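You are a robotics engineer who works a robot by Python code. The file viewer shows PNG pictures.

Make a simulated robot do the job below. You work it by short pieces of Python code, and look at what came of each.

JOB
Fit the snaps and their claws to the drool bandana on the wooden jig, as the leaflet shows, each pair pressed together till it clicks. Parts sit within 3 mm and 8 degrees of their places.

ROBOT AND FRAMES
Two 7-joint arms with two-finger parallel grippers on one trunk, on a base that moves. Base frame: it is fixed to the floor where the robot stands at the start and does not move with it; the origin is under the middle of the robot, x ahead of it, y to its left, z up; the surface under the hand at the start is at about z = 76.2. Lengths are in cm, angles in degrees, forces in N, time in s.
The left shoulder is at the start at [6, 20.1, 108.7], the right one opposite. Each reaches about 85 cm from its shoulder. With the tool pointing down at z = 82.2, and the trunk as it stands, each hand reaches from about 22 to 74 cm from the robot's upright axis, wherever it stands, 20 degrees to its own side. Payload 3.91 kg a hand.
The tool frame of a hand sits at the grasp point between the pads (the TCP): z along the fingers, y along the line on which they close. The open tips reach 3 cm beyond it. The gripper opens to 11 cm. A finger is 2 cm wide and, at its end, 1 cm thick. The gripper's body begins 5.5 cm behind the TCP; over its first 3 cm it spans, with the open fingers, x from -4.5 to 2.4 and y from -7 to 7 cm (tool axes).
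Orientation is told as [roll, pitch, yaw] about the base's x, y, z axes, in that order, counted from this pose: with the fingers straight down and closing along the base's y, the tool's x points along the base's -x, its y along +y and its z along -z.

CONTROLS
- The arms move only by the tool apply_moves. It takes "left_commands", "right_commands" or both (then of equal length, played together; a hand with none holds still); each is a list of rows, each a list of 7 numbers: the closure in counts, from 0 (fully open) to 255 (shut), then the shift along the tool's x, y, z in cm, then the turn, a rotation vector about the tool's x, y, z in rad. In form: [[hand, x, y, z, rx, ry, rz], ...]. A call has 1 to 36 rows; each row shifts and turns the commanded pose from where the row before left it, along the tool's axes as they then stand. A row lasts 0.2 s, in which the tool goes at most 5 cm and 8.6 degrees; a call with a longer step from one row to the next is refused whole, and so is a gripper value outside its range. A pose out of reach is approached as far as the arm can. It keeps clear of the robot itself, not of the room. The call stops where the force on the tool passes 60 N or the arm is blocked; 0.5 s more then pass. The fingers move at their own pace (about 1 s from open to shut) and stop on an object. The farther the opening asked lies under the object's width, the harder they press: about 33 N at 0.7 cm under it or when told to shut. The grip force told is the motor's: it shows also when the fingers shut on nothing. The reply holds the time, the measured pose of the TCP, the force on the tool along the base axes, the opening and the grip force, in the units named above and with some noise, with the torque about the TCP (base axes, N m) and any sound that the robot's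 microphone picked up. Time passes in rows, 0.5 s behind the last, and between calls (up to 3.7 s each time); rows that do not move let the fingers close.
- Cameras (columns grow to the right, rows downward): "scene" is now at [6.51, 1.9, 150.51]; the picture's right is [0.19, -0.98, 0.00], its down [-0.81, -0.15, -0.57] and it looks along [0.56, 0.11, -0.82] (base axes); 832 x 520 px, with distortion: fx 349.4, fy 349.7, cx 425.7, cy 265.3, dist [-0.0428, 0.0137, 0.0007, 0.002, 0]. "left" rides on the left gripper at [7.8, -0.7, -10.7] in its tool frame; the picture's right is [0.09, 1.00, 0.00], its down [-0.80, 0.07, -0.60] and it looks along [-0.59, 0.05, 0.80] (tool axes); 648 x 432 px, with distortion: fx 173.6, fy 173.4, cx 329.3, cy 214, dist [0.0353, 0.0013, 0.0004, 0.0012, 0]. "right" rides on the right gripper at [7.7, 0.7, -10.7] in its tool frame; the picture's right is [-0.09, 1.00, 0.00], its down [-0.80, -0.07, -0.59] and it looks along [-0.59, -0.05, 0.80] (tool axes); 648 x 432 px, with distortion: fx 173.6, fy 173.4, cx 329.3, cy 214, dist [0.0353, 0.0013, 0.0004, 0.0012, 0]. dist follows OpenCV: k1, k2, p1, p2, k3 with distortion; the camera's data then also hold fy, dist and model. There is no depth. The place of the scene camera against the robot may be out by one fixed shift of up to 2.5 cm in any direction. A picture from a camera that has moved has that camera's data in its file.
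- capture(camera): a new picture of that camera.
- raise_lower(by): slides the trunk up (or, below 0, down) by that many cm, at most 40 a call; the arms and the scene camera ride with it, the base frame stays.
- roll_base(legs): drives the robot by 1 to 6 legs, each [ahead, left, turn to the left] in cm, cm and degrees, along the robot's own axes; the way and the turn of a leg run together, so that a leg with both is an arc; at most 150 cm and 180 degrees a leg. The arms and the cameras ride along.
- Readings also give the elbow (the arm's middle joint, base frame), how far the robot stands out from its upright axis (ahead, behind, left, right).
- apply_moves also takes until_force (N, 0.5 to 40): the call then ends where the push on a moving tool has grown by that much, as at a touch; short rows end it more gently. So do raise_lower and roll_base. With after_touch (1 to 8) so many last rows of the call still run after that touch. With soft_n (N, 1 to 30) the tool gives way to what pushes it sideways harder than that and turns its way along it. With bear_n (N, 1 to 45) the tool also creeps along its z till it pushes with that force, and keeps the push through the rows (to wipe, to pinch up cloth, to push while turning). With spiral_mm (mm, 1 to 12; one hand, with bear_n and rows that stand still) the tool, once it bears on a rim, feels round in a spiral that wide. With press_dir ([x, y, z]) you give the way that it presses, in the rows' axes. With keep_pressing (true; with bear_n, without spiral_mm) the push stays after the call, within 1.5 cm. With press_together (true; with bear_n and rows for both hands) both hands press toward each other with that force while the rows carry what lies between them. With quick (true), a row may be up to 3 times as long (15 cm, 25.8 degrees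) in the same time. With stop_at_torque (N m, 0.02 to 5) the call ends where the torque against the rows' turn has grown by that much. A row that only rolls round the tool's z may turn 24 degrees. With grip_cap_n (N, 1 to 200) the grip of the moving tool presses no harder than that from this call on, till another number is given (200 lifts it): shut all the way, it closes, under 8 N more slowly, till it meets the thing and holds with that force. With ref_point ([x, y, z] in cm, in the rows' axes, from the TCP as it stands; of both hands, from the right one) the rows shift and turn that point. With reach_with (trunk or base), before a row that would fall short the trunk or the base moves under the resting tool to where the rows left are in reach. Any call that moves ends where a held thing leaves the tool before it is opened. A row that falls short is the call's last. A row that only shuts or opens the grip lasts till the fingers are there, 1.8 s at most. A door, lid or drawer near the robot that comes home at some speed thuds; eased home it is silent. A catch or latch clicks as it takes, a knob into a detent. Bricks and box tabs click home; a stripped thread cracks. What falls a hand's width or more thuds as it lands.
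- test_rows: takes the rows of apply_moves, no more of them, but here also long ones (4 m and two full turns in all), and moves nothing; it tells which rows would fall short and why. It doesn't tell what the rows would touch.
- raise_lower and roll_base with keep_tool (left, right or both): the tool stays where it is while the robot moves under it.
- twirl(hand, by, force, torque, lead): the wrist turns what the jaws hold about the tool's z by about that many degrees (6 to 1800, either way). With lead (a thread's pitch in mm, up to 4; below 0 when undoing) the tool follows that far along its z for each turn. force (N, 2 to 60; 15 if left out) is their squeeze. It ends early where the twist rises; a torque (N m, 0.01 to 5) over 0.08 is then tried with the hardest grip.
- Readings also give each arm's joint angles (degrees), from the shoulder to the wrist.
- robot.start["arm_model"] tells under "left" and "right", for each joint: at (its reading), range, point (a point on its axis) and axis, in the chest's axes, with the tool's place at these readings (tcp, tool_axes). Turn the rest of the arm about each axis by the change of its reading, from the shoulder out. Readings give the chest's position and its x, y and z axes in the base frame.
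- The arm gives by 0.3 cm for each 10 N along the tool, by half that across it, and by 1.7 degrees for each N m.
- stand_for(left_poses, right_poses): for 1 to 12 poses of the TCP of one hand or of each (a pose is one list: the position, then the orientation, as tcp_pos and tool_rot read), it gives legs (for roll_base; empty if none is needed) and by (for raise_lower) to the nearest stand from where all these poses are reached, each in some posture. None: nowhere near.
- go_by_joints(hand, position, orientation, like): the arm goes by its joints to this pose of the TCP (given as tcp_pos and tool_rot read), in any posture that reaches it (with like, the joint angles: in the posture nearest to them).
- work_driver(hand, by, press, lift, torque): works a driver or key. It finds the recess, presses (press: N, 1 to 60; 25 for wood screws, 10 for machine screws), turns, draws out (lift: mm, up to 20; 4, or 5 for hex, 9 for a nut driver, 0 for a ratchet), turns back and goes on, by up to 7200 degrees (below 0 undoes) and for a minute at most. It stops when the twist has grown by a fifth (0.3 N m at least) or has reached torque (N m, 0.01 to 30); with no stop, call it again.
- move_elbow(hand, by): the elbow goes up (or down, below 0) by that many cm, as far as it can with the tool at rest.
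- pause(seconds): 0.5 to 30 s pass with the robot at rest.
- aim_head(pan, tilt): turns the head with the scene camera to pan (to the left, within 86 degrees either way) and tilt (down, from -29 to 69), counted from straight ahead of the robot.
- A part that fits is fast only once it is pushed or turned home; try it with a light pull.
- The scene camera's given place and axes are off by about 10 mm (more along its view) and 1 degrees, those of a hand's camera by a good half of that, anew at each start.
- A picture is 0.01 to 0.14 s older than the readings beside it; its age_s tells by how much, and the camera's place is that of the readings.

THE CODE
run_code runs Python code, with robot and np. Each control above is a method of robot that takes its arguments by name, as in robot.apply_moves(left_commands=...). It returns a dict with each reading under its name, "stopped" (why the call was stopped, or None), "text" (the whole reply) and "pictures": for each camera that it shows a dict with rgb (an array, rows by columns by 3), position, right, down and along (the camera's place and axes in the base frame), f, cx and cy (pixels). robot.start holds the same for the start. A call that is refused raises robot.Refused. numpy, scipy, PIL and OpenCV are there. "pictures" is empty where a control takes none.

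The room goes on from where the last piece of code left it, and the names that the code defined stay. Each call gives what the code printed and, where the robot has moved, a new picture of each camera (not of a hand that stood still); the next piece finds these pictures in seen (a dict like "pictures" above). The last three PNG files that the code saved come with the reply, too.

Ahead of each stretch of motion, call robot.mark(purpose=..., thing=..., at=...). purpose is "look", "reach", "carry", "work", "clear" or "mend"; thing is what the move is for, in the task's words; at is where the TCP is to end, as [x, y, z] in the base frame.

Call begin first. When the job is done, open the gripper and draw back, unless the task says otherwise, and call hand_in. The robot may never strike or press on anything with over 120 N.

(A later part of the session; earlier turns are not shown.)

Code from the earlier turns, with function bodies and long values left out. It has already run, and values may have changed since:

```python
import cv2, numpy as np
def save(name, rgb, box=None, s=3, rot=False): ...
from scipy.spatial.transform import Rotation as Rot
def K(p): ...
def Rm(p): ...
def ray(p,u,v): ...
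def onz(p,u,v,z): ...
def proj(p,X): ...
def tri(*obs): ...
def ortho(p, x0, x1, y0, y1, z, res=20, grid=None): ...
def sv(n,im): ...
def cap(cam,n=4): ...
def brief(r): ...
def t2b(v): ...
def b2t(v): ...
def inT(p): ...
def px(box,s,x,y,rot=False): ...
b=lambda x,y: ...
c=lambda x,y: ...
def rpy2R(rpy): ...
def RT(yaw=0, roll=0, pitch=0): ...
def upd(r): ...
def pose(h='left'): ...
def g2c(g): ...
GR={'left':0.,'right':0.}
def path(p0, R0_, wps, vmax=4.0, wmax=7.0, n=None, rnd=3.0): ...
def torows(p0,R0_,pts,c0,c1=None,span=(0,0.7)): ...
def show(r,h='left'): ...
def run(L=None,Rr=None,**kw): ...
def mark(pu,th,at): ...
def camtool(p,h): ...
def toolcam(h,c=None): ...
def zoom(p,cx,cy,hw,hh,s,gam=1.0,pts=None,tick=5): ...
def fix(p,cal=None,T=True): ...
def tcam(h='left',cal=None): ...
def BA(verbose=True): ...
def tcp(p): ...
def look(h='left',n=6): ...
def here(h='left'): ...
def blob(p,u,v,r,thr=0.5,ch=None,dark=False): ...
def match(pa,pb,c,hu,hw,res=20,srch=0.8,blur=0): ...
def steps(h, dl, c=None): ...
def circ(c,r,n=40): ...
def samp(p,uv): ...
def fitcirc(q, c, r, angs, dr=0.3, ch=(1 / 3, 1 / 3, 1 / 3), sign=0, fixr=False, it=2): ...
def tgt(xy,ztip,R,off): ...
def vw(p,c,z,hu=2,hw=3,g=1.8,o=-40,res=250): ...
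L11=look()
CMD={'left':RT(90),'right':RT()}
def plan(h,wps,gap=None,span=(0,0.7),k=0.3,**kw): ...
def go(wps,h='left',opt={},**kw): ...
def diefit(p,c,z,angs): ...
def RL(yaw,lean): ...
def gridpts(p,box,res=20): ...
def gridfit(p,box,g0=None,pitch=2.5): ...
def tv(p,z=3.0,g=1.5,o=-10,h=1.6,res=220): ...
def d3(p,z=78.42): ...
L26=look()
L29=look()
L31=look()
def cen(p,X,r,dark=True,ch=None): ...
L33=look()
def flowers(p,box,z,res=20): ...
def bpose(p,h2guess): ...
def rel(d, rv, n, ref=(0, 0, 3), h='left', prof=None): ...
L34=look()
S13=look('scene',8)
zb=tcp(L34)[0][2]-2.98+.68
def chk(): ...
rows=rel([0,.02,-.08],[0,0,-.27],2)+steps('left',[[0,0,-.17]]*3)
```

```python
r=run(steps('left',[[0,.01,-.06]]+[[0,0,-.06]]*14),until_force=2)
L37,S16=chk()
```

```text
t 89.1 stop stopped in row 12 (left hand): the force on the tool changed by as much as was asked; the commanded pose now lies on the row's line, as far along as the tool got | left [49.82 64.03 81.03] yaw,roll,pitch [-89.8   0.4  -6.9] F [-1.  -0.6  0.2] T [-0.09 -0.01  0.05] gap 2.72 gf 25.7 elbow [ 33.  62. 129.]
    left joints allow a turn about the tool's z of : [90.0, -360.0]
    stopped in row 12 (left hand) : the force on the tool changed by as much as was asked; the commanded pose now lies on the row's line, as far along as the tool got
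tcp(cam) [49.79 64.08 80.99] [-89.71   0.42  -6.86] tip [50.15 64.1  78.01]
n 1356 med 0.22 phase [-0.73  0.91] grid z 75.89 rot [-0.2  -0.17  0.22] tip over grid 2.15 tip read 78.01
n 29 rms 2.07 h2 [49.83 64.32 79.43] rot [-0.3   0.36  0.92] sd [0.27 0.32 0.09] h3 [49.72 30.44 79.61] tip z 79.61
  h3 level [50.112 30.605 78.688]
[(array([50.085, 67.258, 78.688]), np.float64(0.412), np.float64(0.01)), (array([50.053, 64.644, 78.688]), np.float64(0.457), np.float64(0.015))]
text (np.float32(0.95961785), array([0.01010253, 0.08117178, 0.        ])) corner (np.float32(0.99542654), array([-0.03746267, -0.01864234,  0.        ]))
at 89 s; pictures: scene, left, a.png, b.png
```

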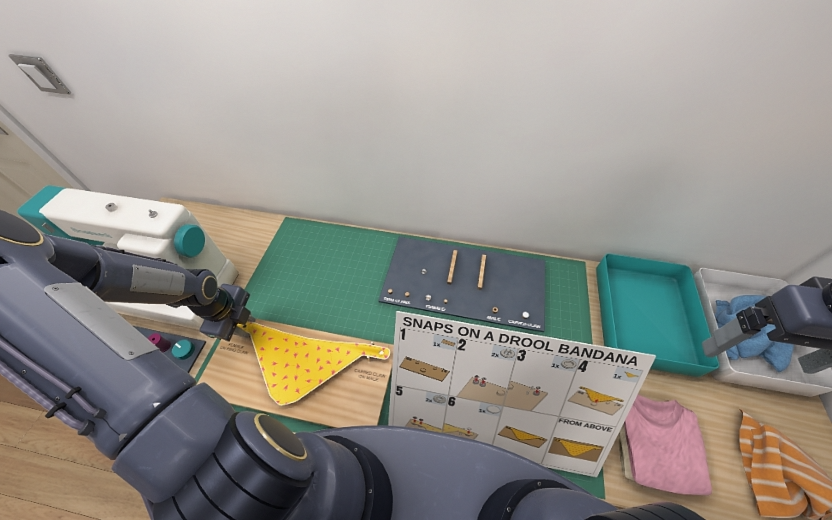

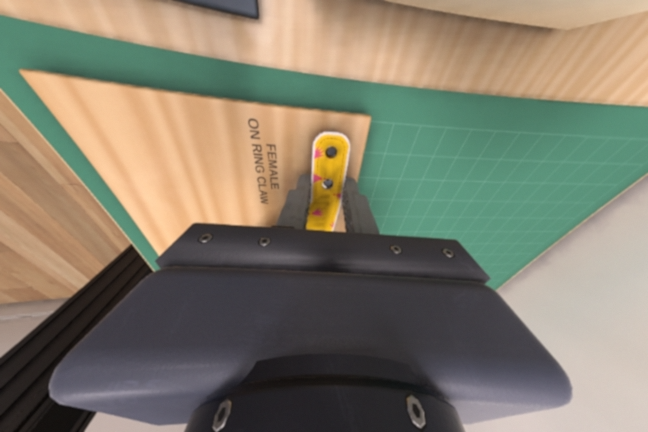

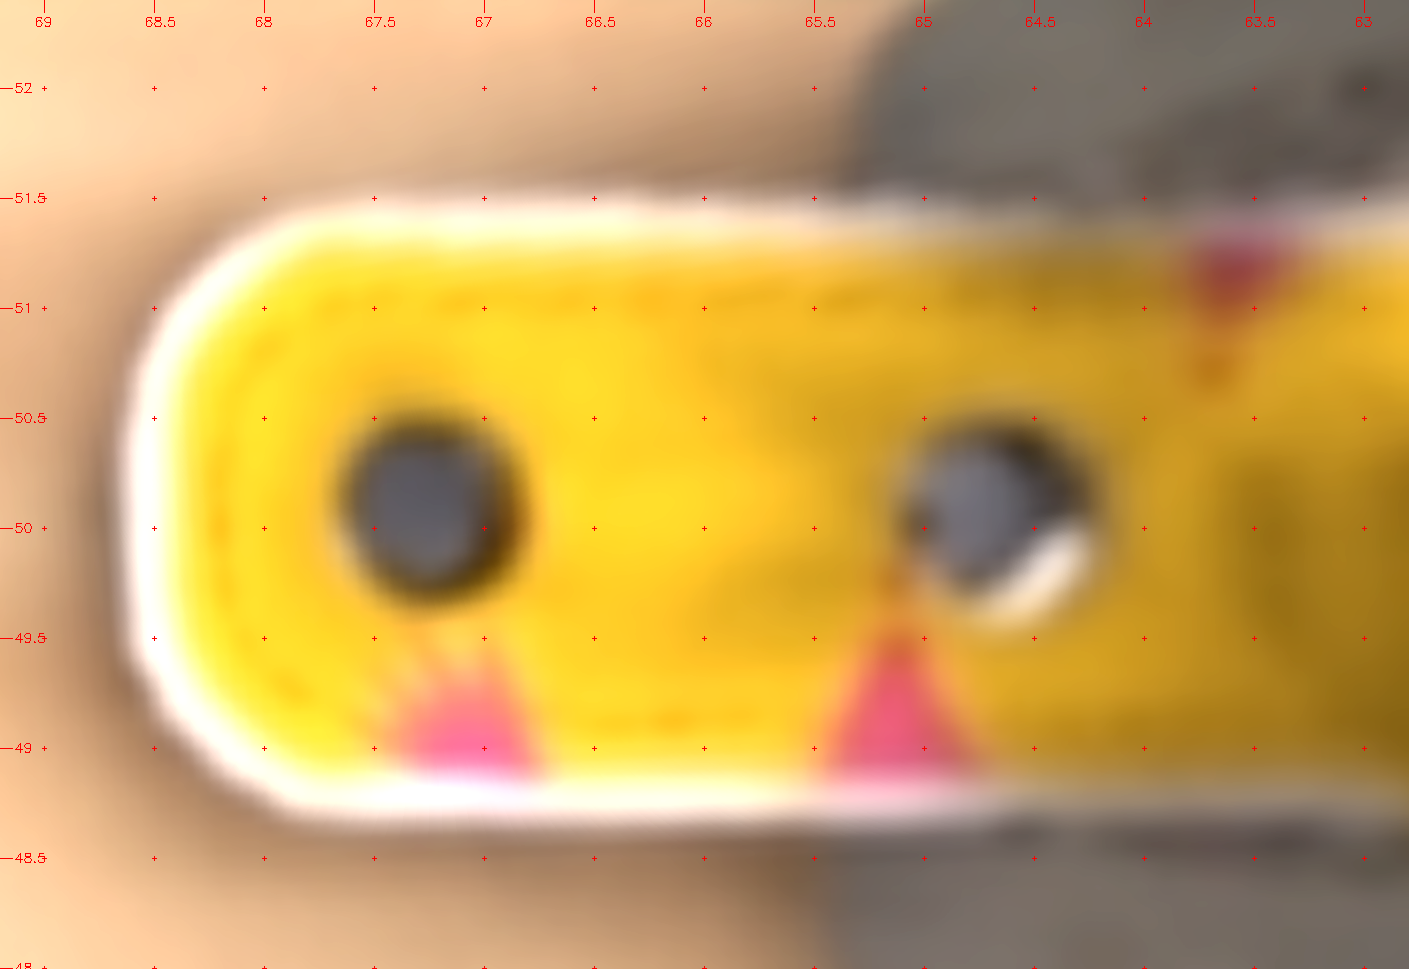

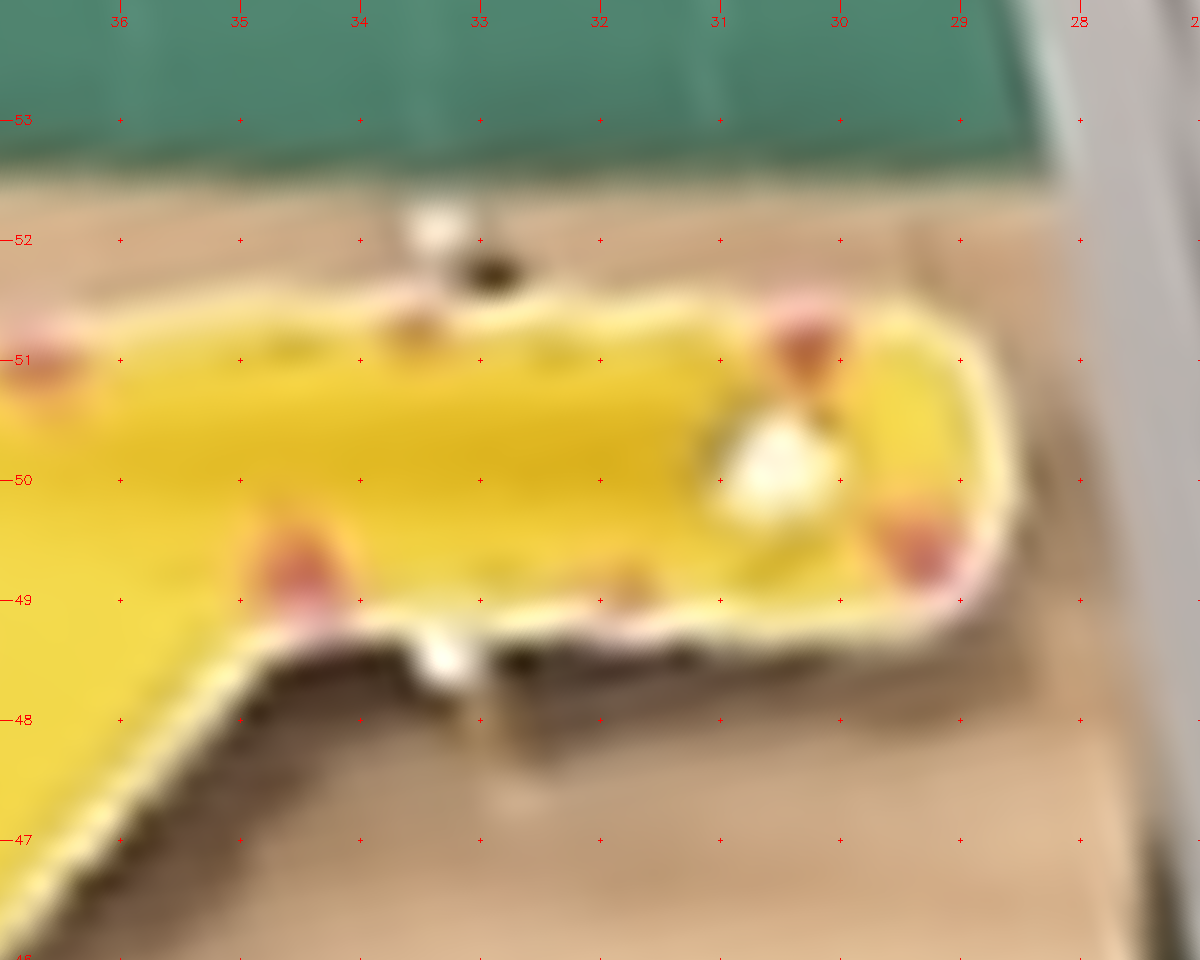

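```python
mark('clear','drool bandana',[50,64,86])
r=run([[g2c(3.5),0,0,0,0,0,0]])
L38,S17=chk()
```

```text
t 89.9 stop None | left [49.81 64.05 81.04] yaw,roll,pitch [-89.8   0.4  -6.9] F [1.4 0.3 0.2] T [ 0.   -0.02  0.01] gap 3.46 gf 0.1 elbow [ 33.  62. 130.]
    left_mean force : [0.09, 0.15, -0.31]
    right_mean force : [-0.34, 0.31, 0.11]
    left joints allow a turn about the tool's z of : [90.0, -360.0]
tcp(cam) [49.79 64.1  81.  ] [-89.71   0.39  -6.8 ] tip [50.14 64.12 78.02]
n 1366 med 0.19 phase [-0.74  0.92] grid z 75.89 rot [-0.22 -0.19  0.22] tip over grid 2.17 tip read 78.02
n 29 rms 2.07 h2 [49.81 64.34 79.44] rot [-0.33  0.38  0.91] sd [0.27 0.32 0.1 ] h3 [49.7  30.47 79.64] tip z 79.63
  h3 level [50.093 30.638 78.7  ]
[(array([50.071, 67.288, 78.7  ]), np.float64(0.413), np.float64(0.012)), (array([50.053, 64.686, 78.7  ]), np.float64(0.455), np.float64(0.013))]
text (np.float32(0.9571667), array([0.0175298 , 0.08291126, 0.        ])) corner (np.float32(0.99480826), array([-0.03215221, -0.01526371,  0.        ]))
at 90 s; pictures: scene, left, a.png, b.png
```

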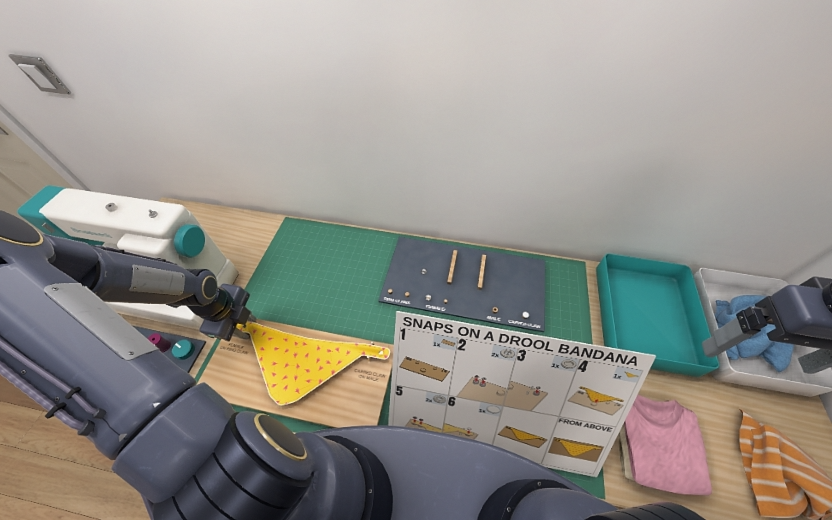

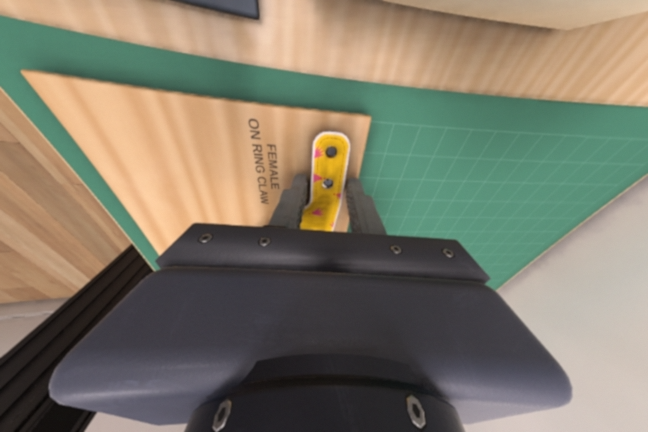

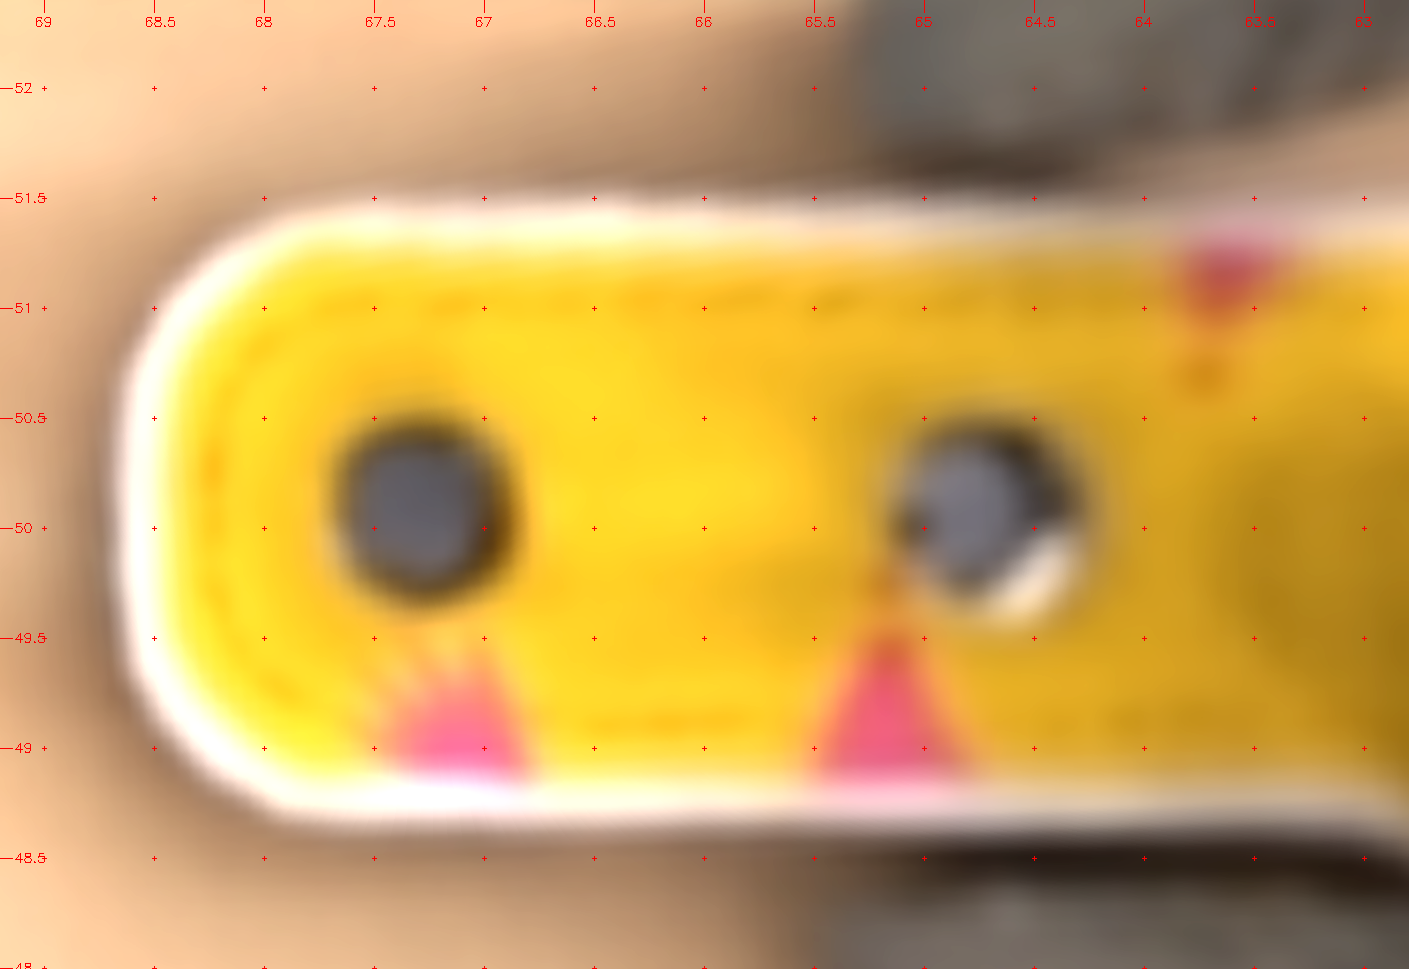

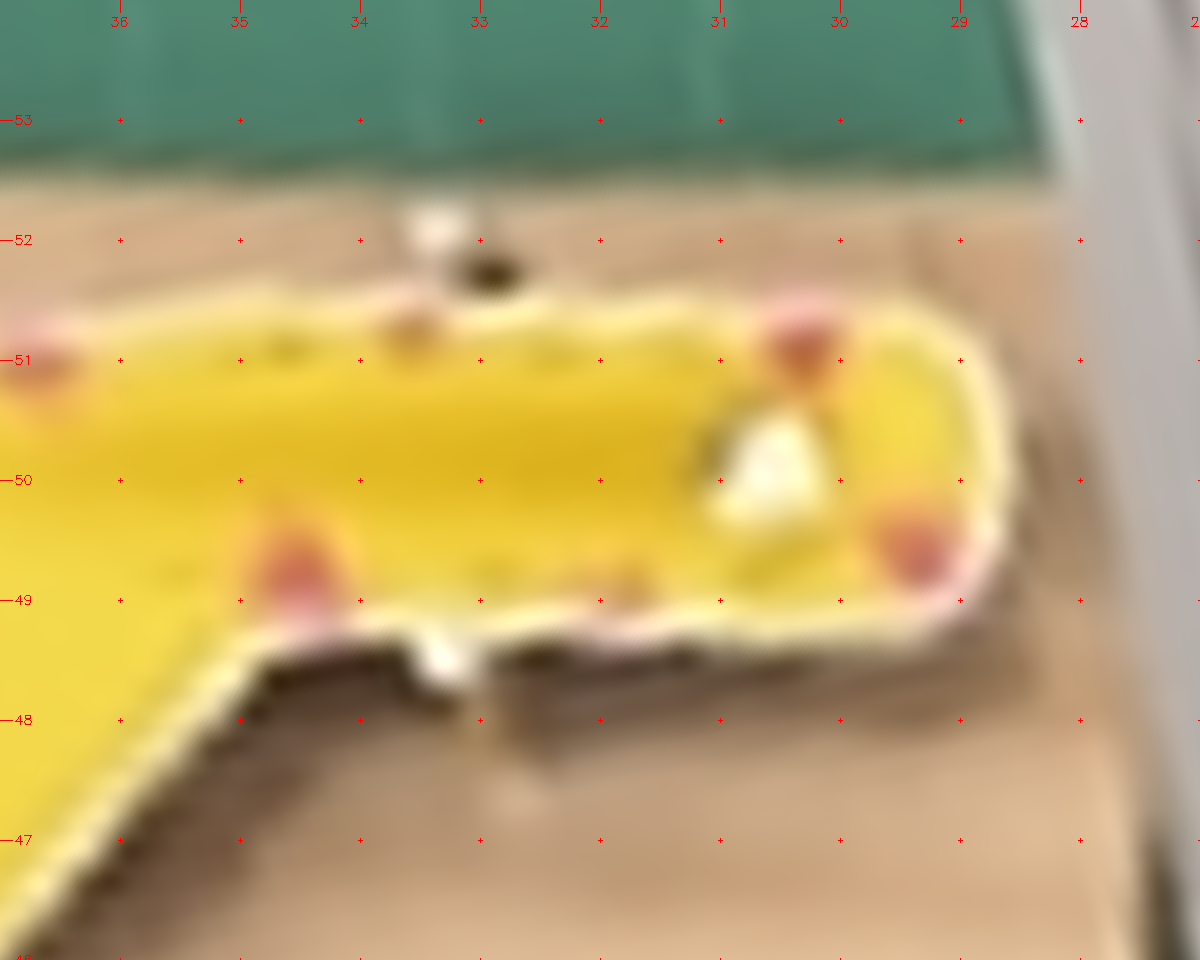

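```python
RF=RT(-90)
T_=tgt([66.65,22.7],79.0,RF,[0,0])
mark('reach','first female snap',T_-[0,0,1.4])
p,R=here()
r=go([(p+[-.45,0,4.5],CMD['left']),([63,40,87.5],RF),(T_+[0,1,3.5],RF),(T_,RF)],rnd=3,gap=2.3,span=(.3,.6))
L39=look(n=10);x=gridfit(L39,(53,64,14,36))
sv('a.png',vw(L39,[66.6,22.7],77.75,1.6,2.2,g=1.2,o=-10,res=300))
sv('b.png',vw(L39,[74.9,25.55],77.05,1.6,2.2,g=1.2,o=-10,res=300))
sv('c.png',np.vstack([np.hstack([vw(p,c_,z,1.2,1.2,g=1.2,o=-10,res=140) for p in(L11,L26,L29,L31,L39)]) for c_,z in(([66.5,22.75],77.75),([74.8,25.55],77.05))]))
```

```text
t 94.2 stop None | left [66.72 22.76 82.2 ] yaw,roll,pitch [-89.9   0.1  -0.2] F [0.3 0.  1. ] T [-0.01 -0.   -0.01] gap 2.19 gf 0.0 elbow [ 52.  37. 126.]
    left joints allow a turn about the tool's z of : [140.0, -290.0]
tcp(cam) [66.85 22.75 82.06] [-89.91   0.13  -0.17] tip [66.86 22.76 79.06]
n 848 med 0.3 phase [-0.71  0.93] grid z 75.83 rot [-0.11 -0.32  0.32] tip over grid 3.24 tip read 79.06
at 94 s; pictures: scene, left, a.png, b.png, c.png
```

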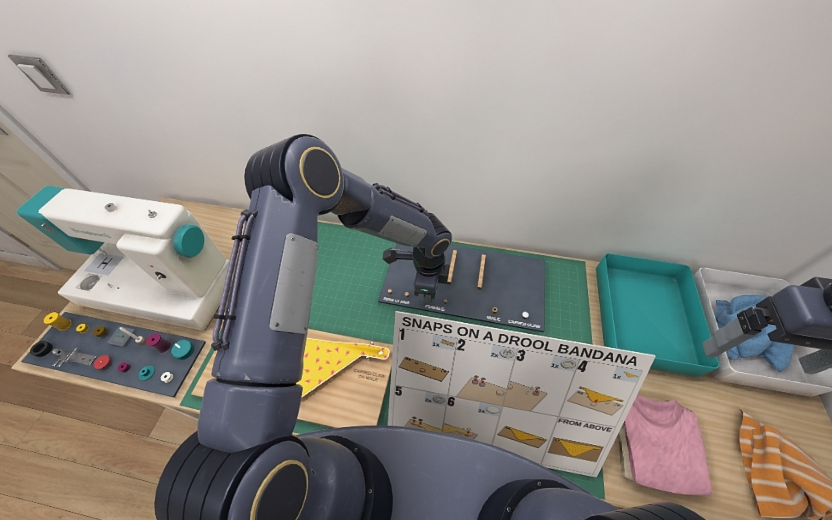

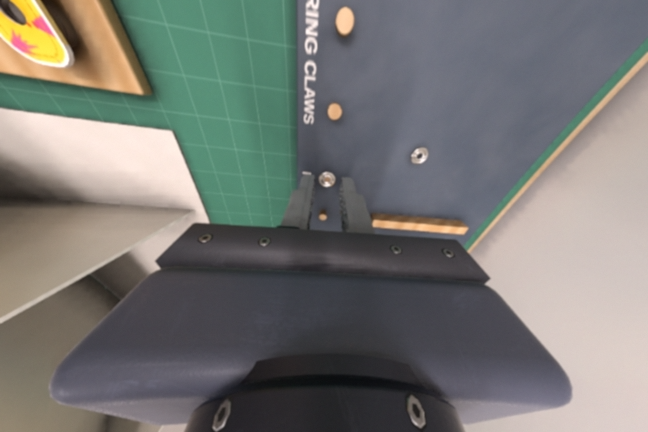

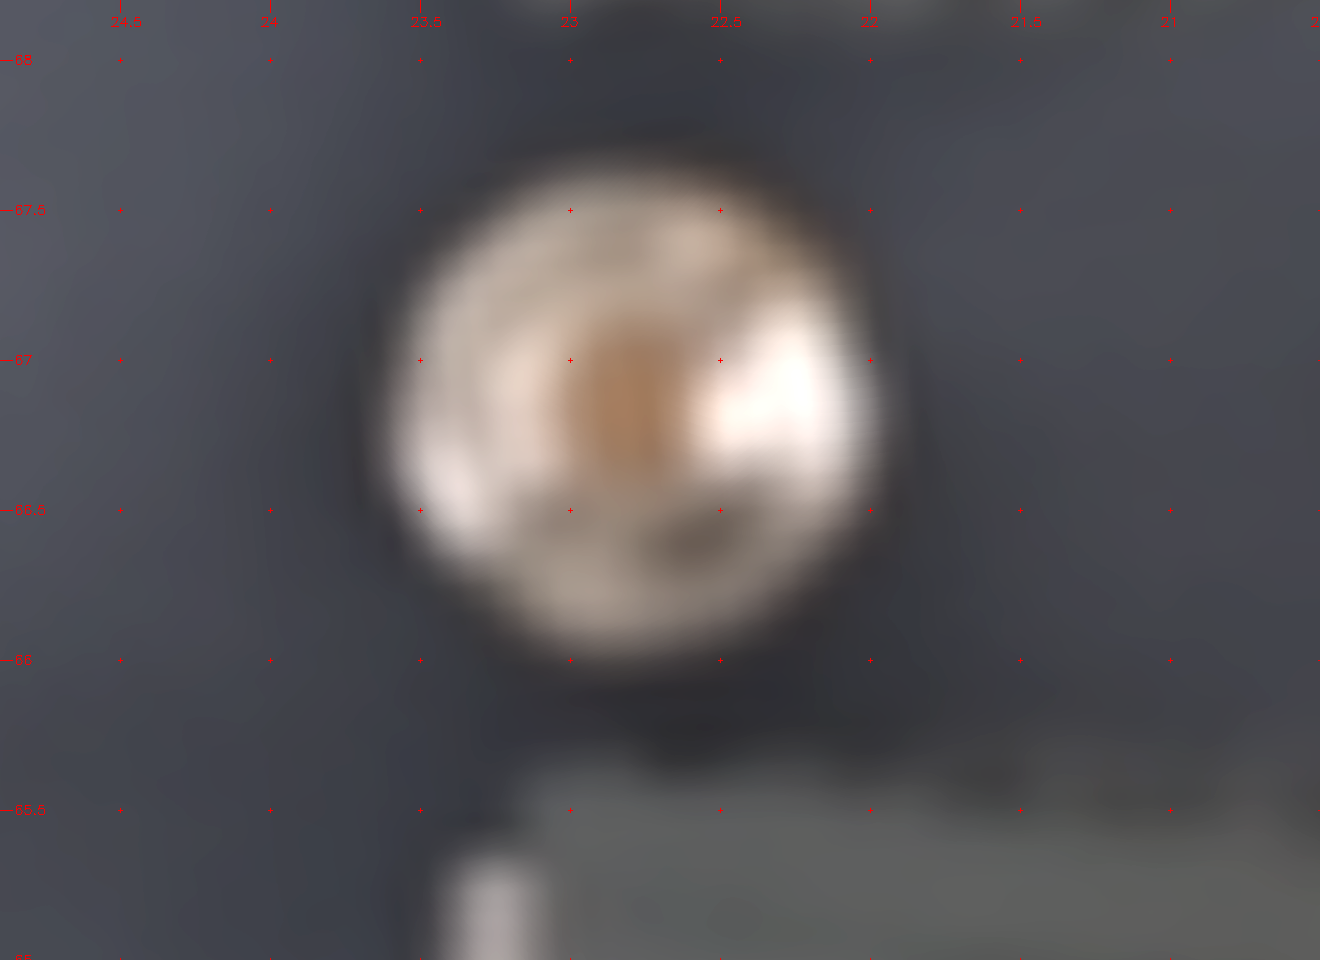

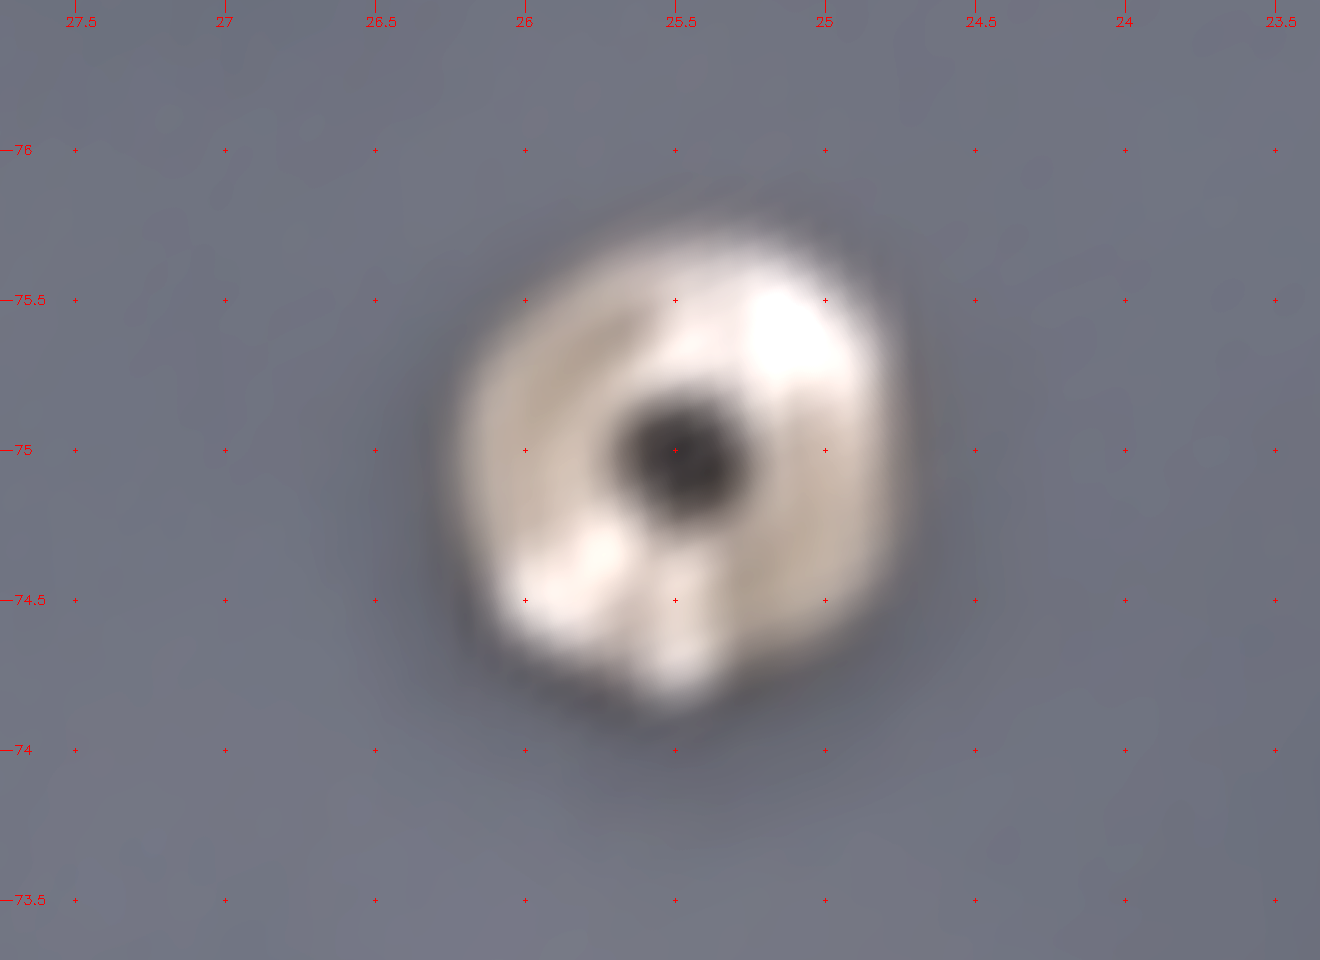

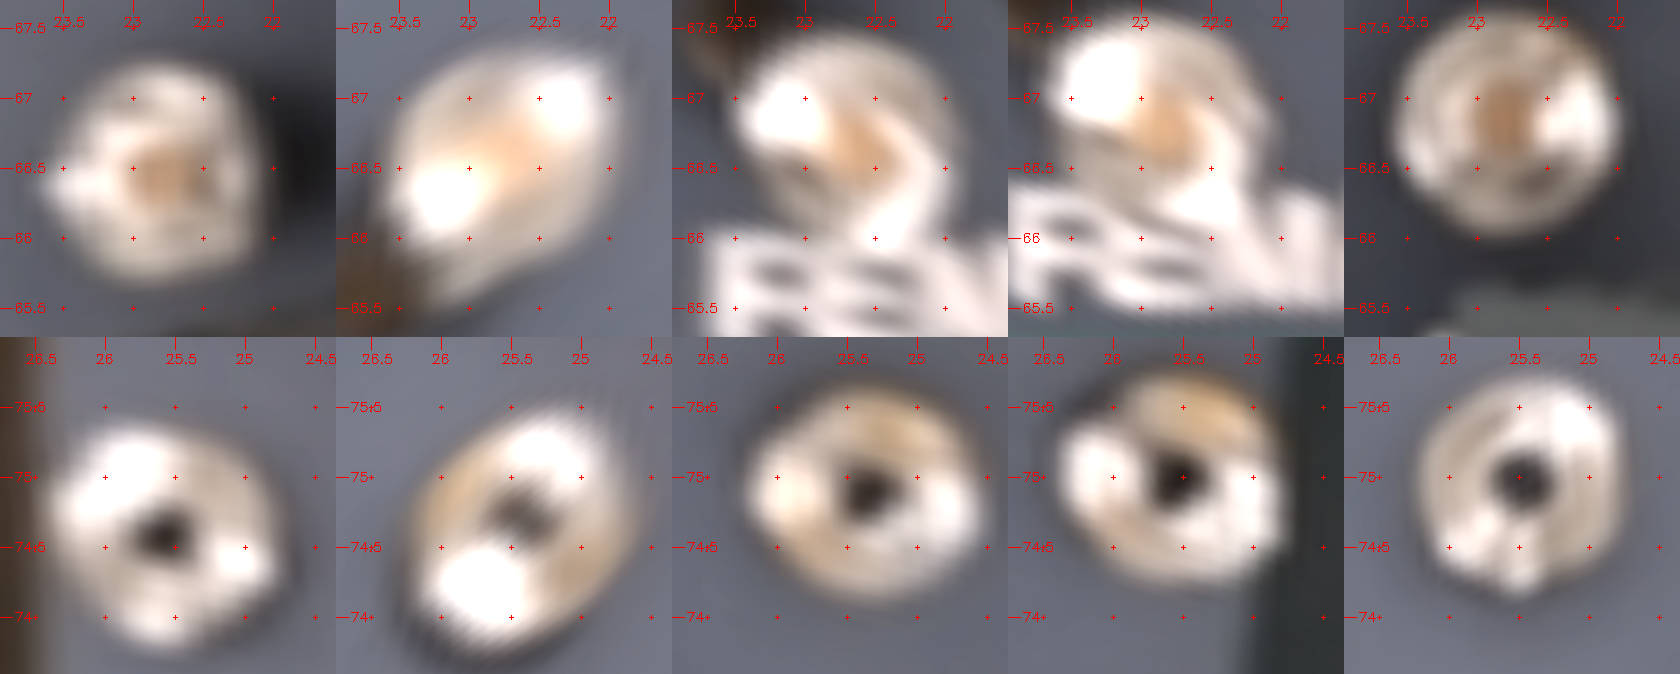

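```python
r=run(steps('left',[[-.02,.02,-.35],[-.01,0,-.5],[0,0,-.37],[0,0,-.16]]))
L40=look();x=gridfit(L40,(53,64,14,36))
sv('b.png',tv(L40,2.88))
```

```text
t 95.5 stop None | left [66.81 22.66 80.63] yaw,roll,pitch [-89.9   0.1  -0.2] F [-0.6  0.1 -0.9] T [-0.04  0.01  0.02] gap 2.19 gf 0.1 elbow [ 53.  37. 125.]
    left joints allow a turn about the tool's z of : [140.0, -290.0]
tcp(cam) [66.73 22.77 80.52] [-89.87   0.08  -0.12] tip [66.74 22.78 77.52]
n 794 med 0.3 phase [-0.53  0.95] grid z 75.7 rot [ 0.05 -0.28  0.27] tip over grid 1.82 tip read 77.52
at 95 s; pictures: scene, left, b.png
```

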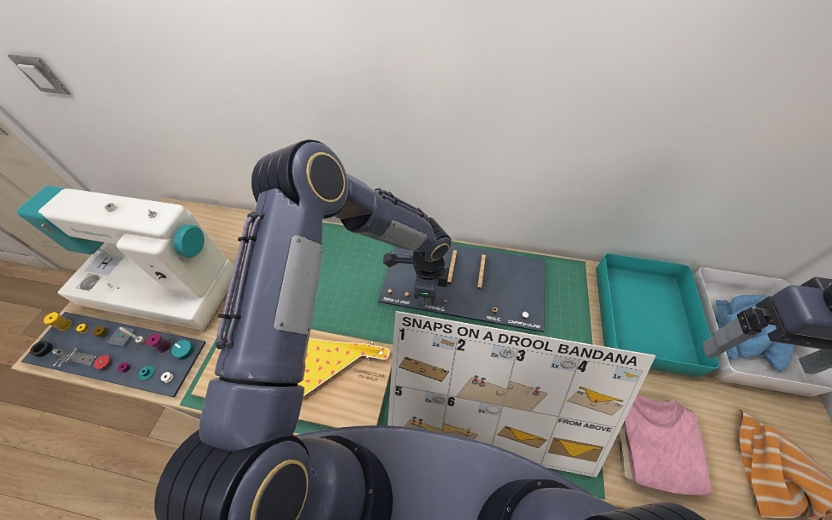

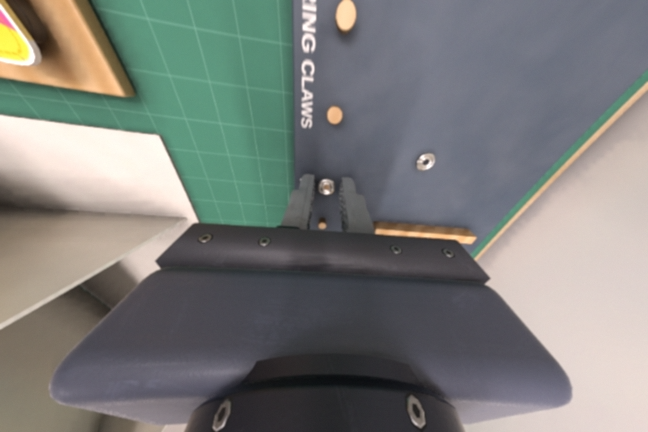

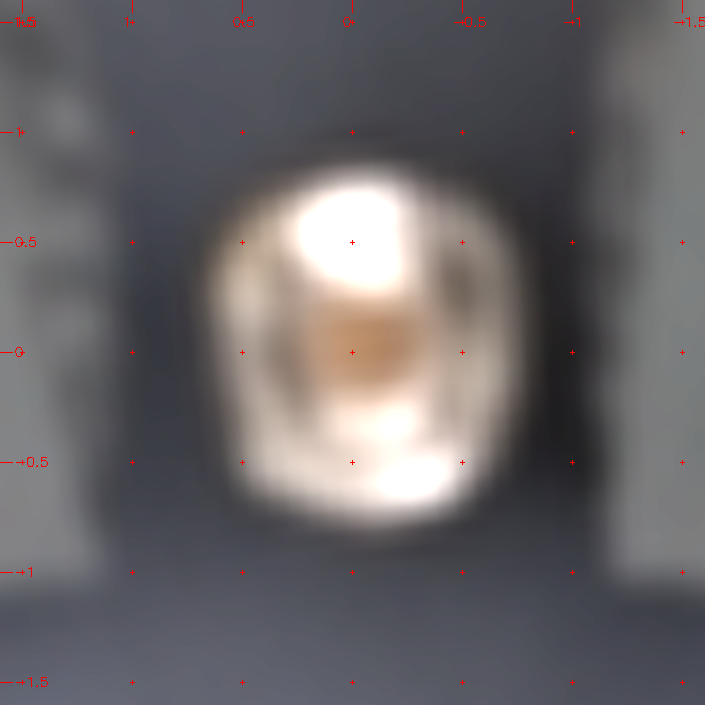

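```python
r=run(steps('left',[[-.03,0,.03]],255),grip_cap_n=22)
L41=look();x=gridfit(L41,(53,64,14,36))
if 1.2<r['left_finger_gap']<1.6:
    T_=tgt([50.1,64.7],81.3,RF,[0,0])
    mark('carry','first female snap',tgt([50.1,64.7],78.9,RF,[0,0]))
    rows0=steps('left',[[0,0,.25],[0,0,.6]]);p0,_=here();p0=p0+[0,0,.85]
    rows=rows0+torows(p0,RF,path(p0,RF,[(p0+[0,0,4.5],RF),([62,40,87],RF),(T_+[0,0,2.5],RF),(T_,RF)],vmax=3.6,rnd=5),255)
    r=run(rows)
    L42=look();x=gridfit(L42,(55,75,55,70))
    sv('b.png',np.hstack([tv(L41,2.88,g=1.2),tv(L42,2.88,g=1.2)]))
    zg=fix(L42)['position'][2]-x[2]
    sv('a.png',vw(L42,[50.2,65.6],zg+2.81,2.2,3.2,g=1.2,o=0,res=220))
```

```text
t 96.4 stop None | left [66.68 22.77 80.74] yaw,roll,pitch [-89.9   0.2   0. ] F [1.  0.  0.9] T [ 0.01  0.02 -0.01] gap 1.44 gf 18.1 elbow [ 53.  37. 125.]
    left joints allow a turn about the tool's z of : [140.0, -290.0]
tcp(cam) [66.75 22.75 80.63] [-89.84   0.27  -0.01] tip [66.75 22.77 77.63]
n 834 med 0.27 phase [-0.62  1.09] grid z 75.81 rot [-0.24 -0.25  0.27] tip over grid 1.85 tip read 77.63
t 101.3 stop None | left [50.   64.79 84.25] yaw,roll,pitch [-89.9   0.2   0. ] F [0.3 1.  1. ] T [-0.03 -0.    0.02] gap 1.44 gf 18.8 elbow [ 34.  61. 131.]
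    left joints allow a turn about the tool's z of : [80.0, -360.0]
tcp(cam) [49.93 64.75 84.28] [-89.98   0.21  -0.04] tip [49.93 64.76 81.28]
n 1448 med 0.21 phase [-0.7   0.93] grid z 75.93 rot [-0.19 -0.03  0.36] tip over grid 5.37 tip read 81.28
at 101 s; pictures: scene, left, b.png, a.png
```

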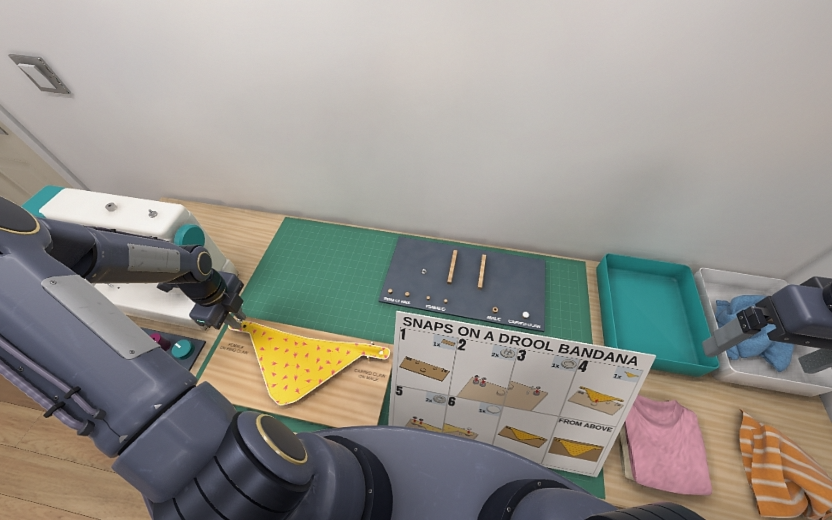

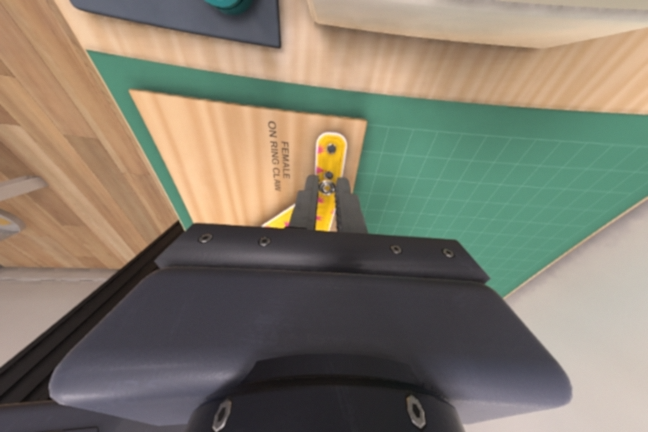

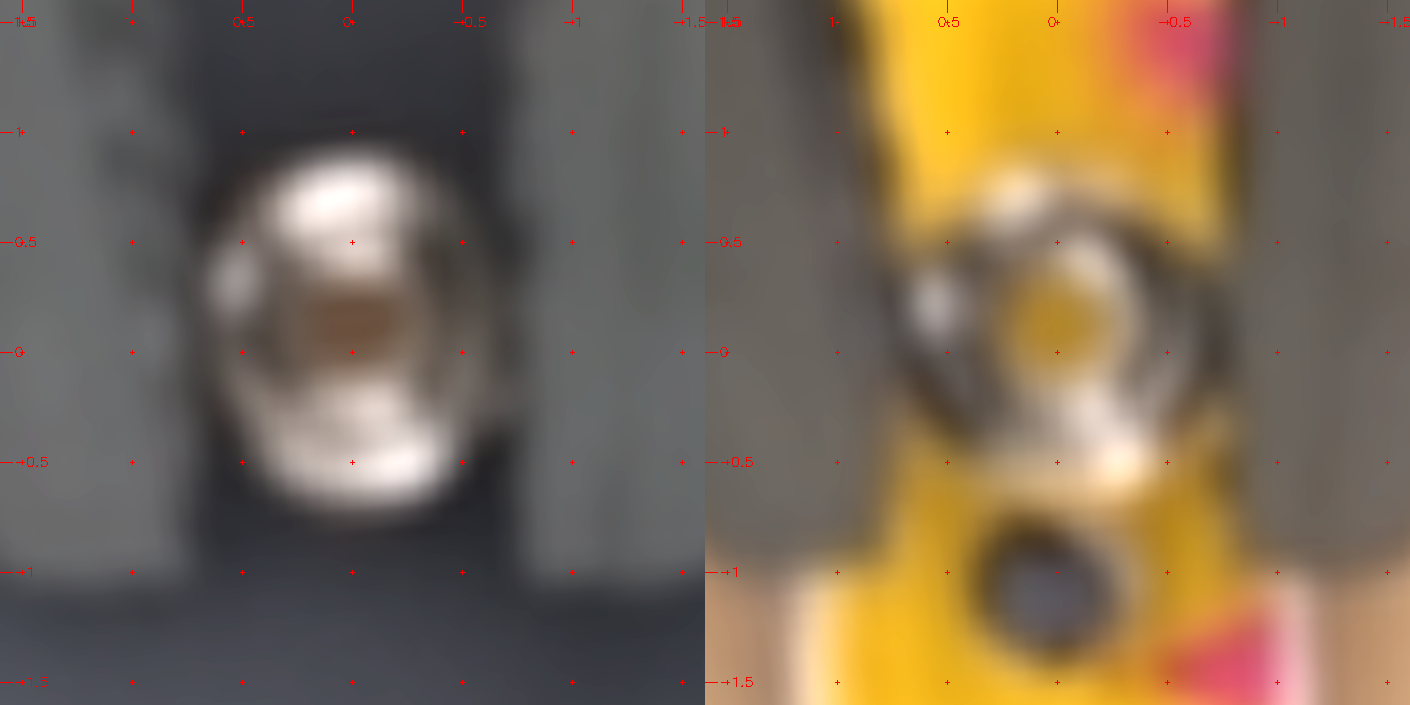

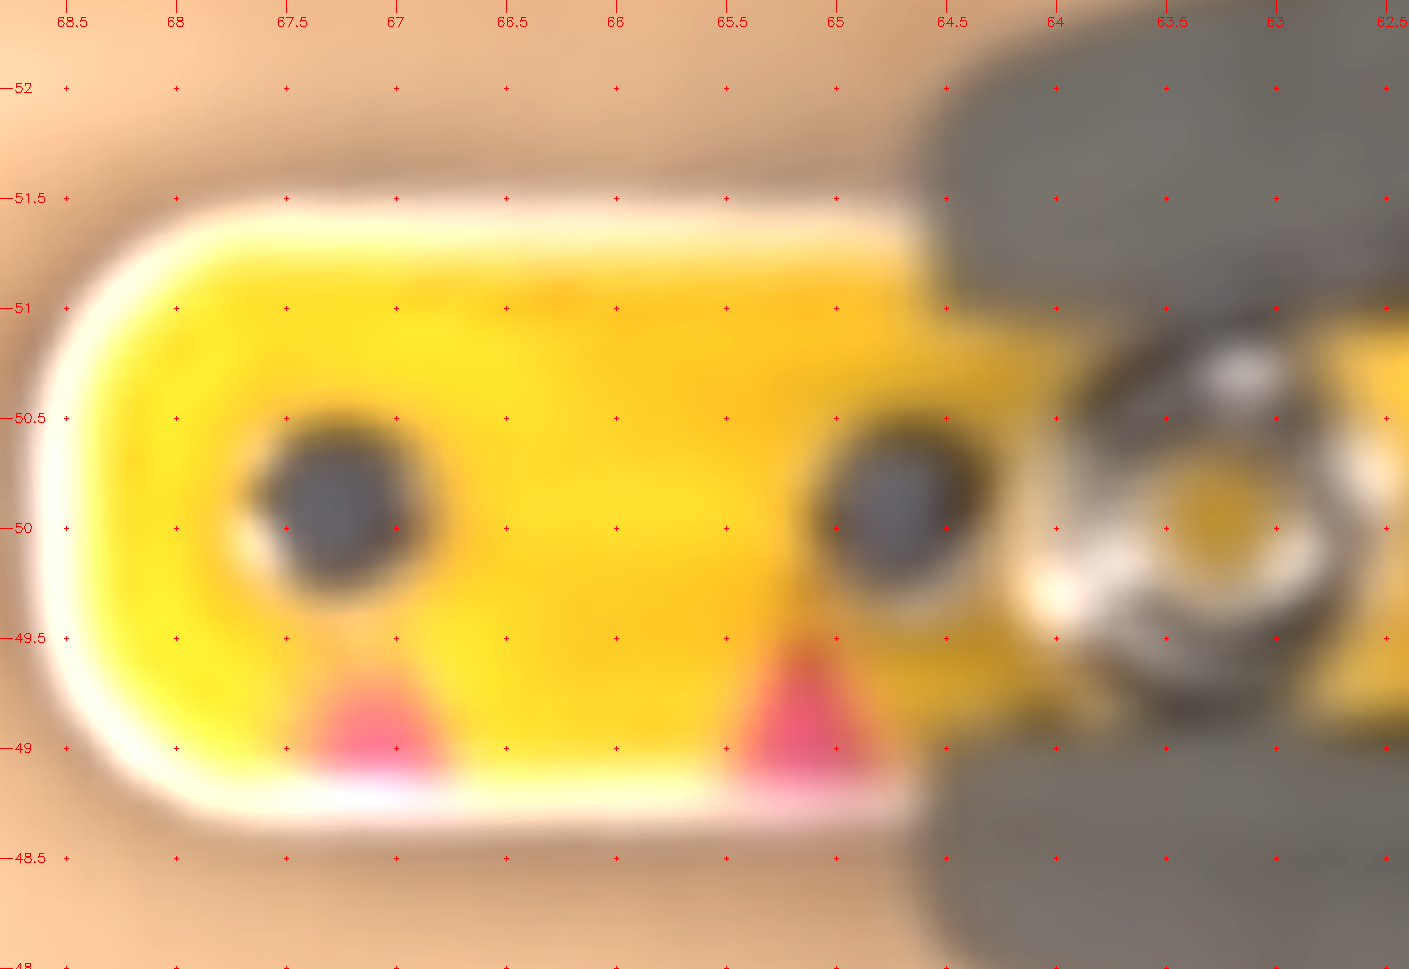

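```python
offF=np.array([-.10,-.02,2.88])
def chkF(p,off,w=67.25):
    x=gridfit(p,(55,75,55,70));zg=fix(p)['position'][2]-x[2];t,R=tcp(p)
    m=match(L42,p,[50.1,67.3,78.74],1.6,1.5,srch=.4)
    h=fitcirc(fix(p),[50.1,w,zg+2.81],.42,np.arange(0,360,20),ch=(1,0,-1),sign=1,dr=.3,it=3)
    print('hole',h,'held',(t+R@off).round(3),'match',m[1:])
    sv('a.png',vw(p,[50.2,65.6],zg+2.81,2.2,3.2,g=1.2,o=0,res=220));return h[0],t+R@off
chkF(L42,offF,64.65)
r=run(steps('left',[[.08,0,-.4],[.08,0,-.65],[0,0,-.5],[0,0,-.25]]))
L43=look();h,f=chkF(L43,offF);print(h-[0,2.6,0]-f)
```

```text
n 1448 med 0.21 phase [-0.7   0.93] grid z 75.93 rot [-0.19 -0.03  0.36] tip over grid 5.37 tip read 81.28
hole (array([50.051, 64.713, 78.74 ]), np.float64(0.413), np.float64(0.041)) held [49.91  64.656 81.399] match (np.float32(0.9999999), array([-0.00005367, -0.0000317 ,  0.        ]))
t 102.5 stop None | left [50.11 64.66 82.41] yaw,roll,pitch [-89.9   0.2   0. ] F [-1.   0.4 -0.6] T [-0.01 -0.01  0.01] gap 1.44 gf 18.7 elbow [ 34.  61. 130.]
    left joints allow a turn about the tool's z of : [80.0, -360.0]
tcp(cam) [50.14 64.63 82.53] [-89.95   0.05   0.06] tip [50.14 64.64 79.53]
n 1515 med 0.25 phase [-0.72  0.99] grid z 75.9 rot [-0.07 -0.1   0.35] tip over grid 3.63 tip read 79.53
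hole (array([50.059, 67.175, 78.714]), np.float64(0.429), np.float64(0.012)) held [50.122 64.535 79.648] match (np.float32(0.9620119), array([ 0.00041346, -0.08062547,  0.        ]))
[-0.06250144  0.0398687  -0.93437566]
at 103 s; pictures: scene, left, a.png
```

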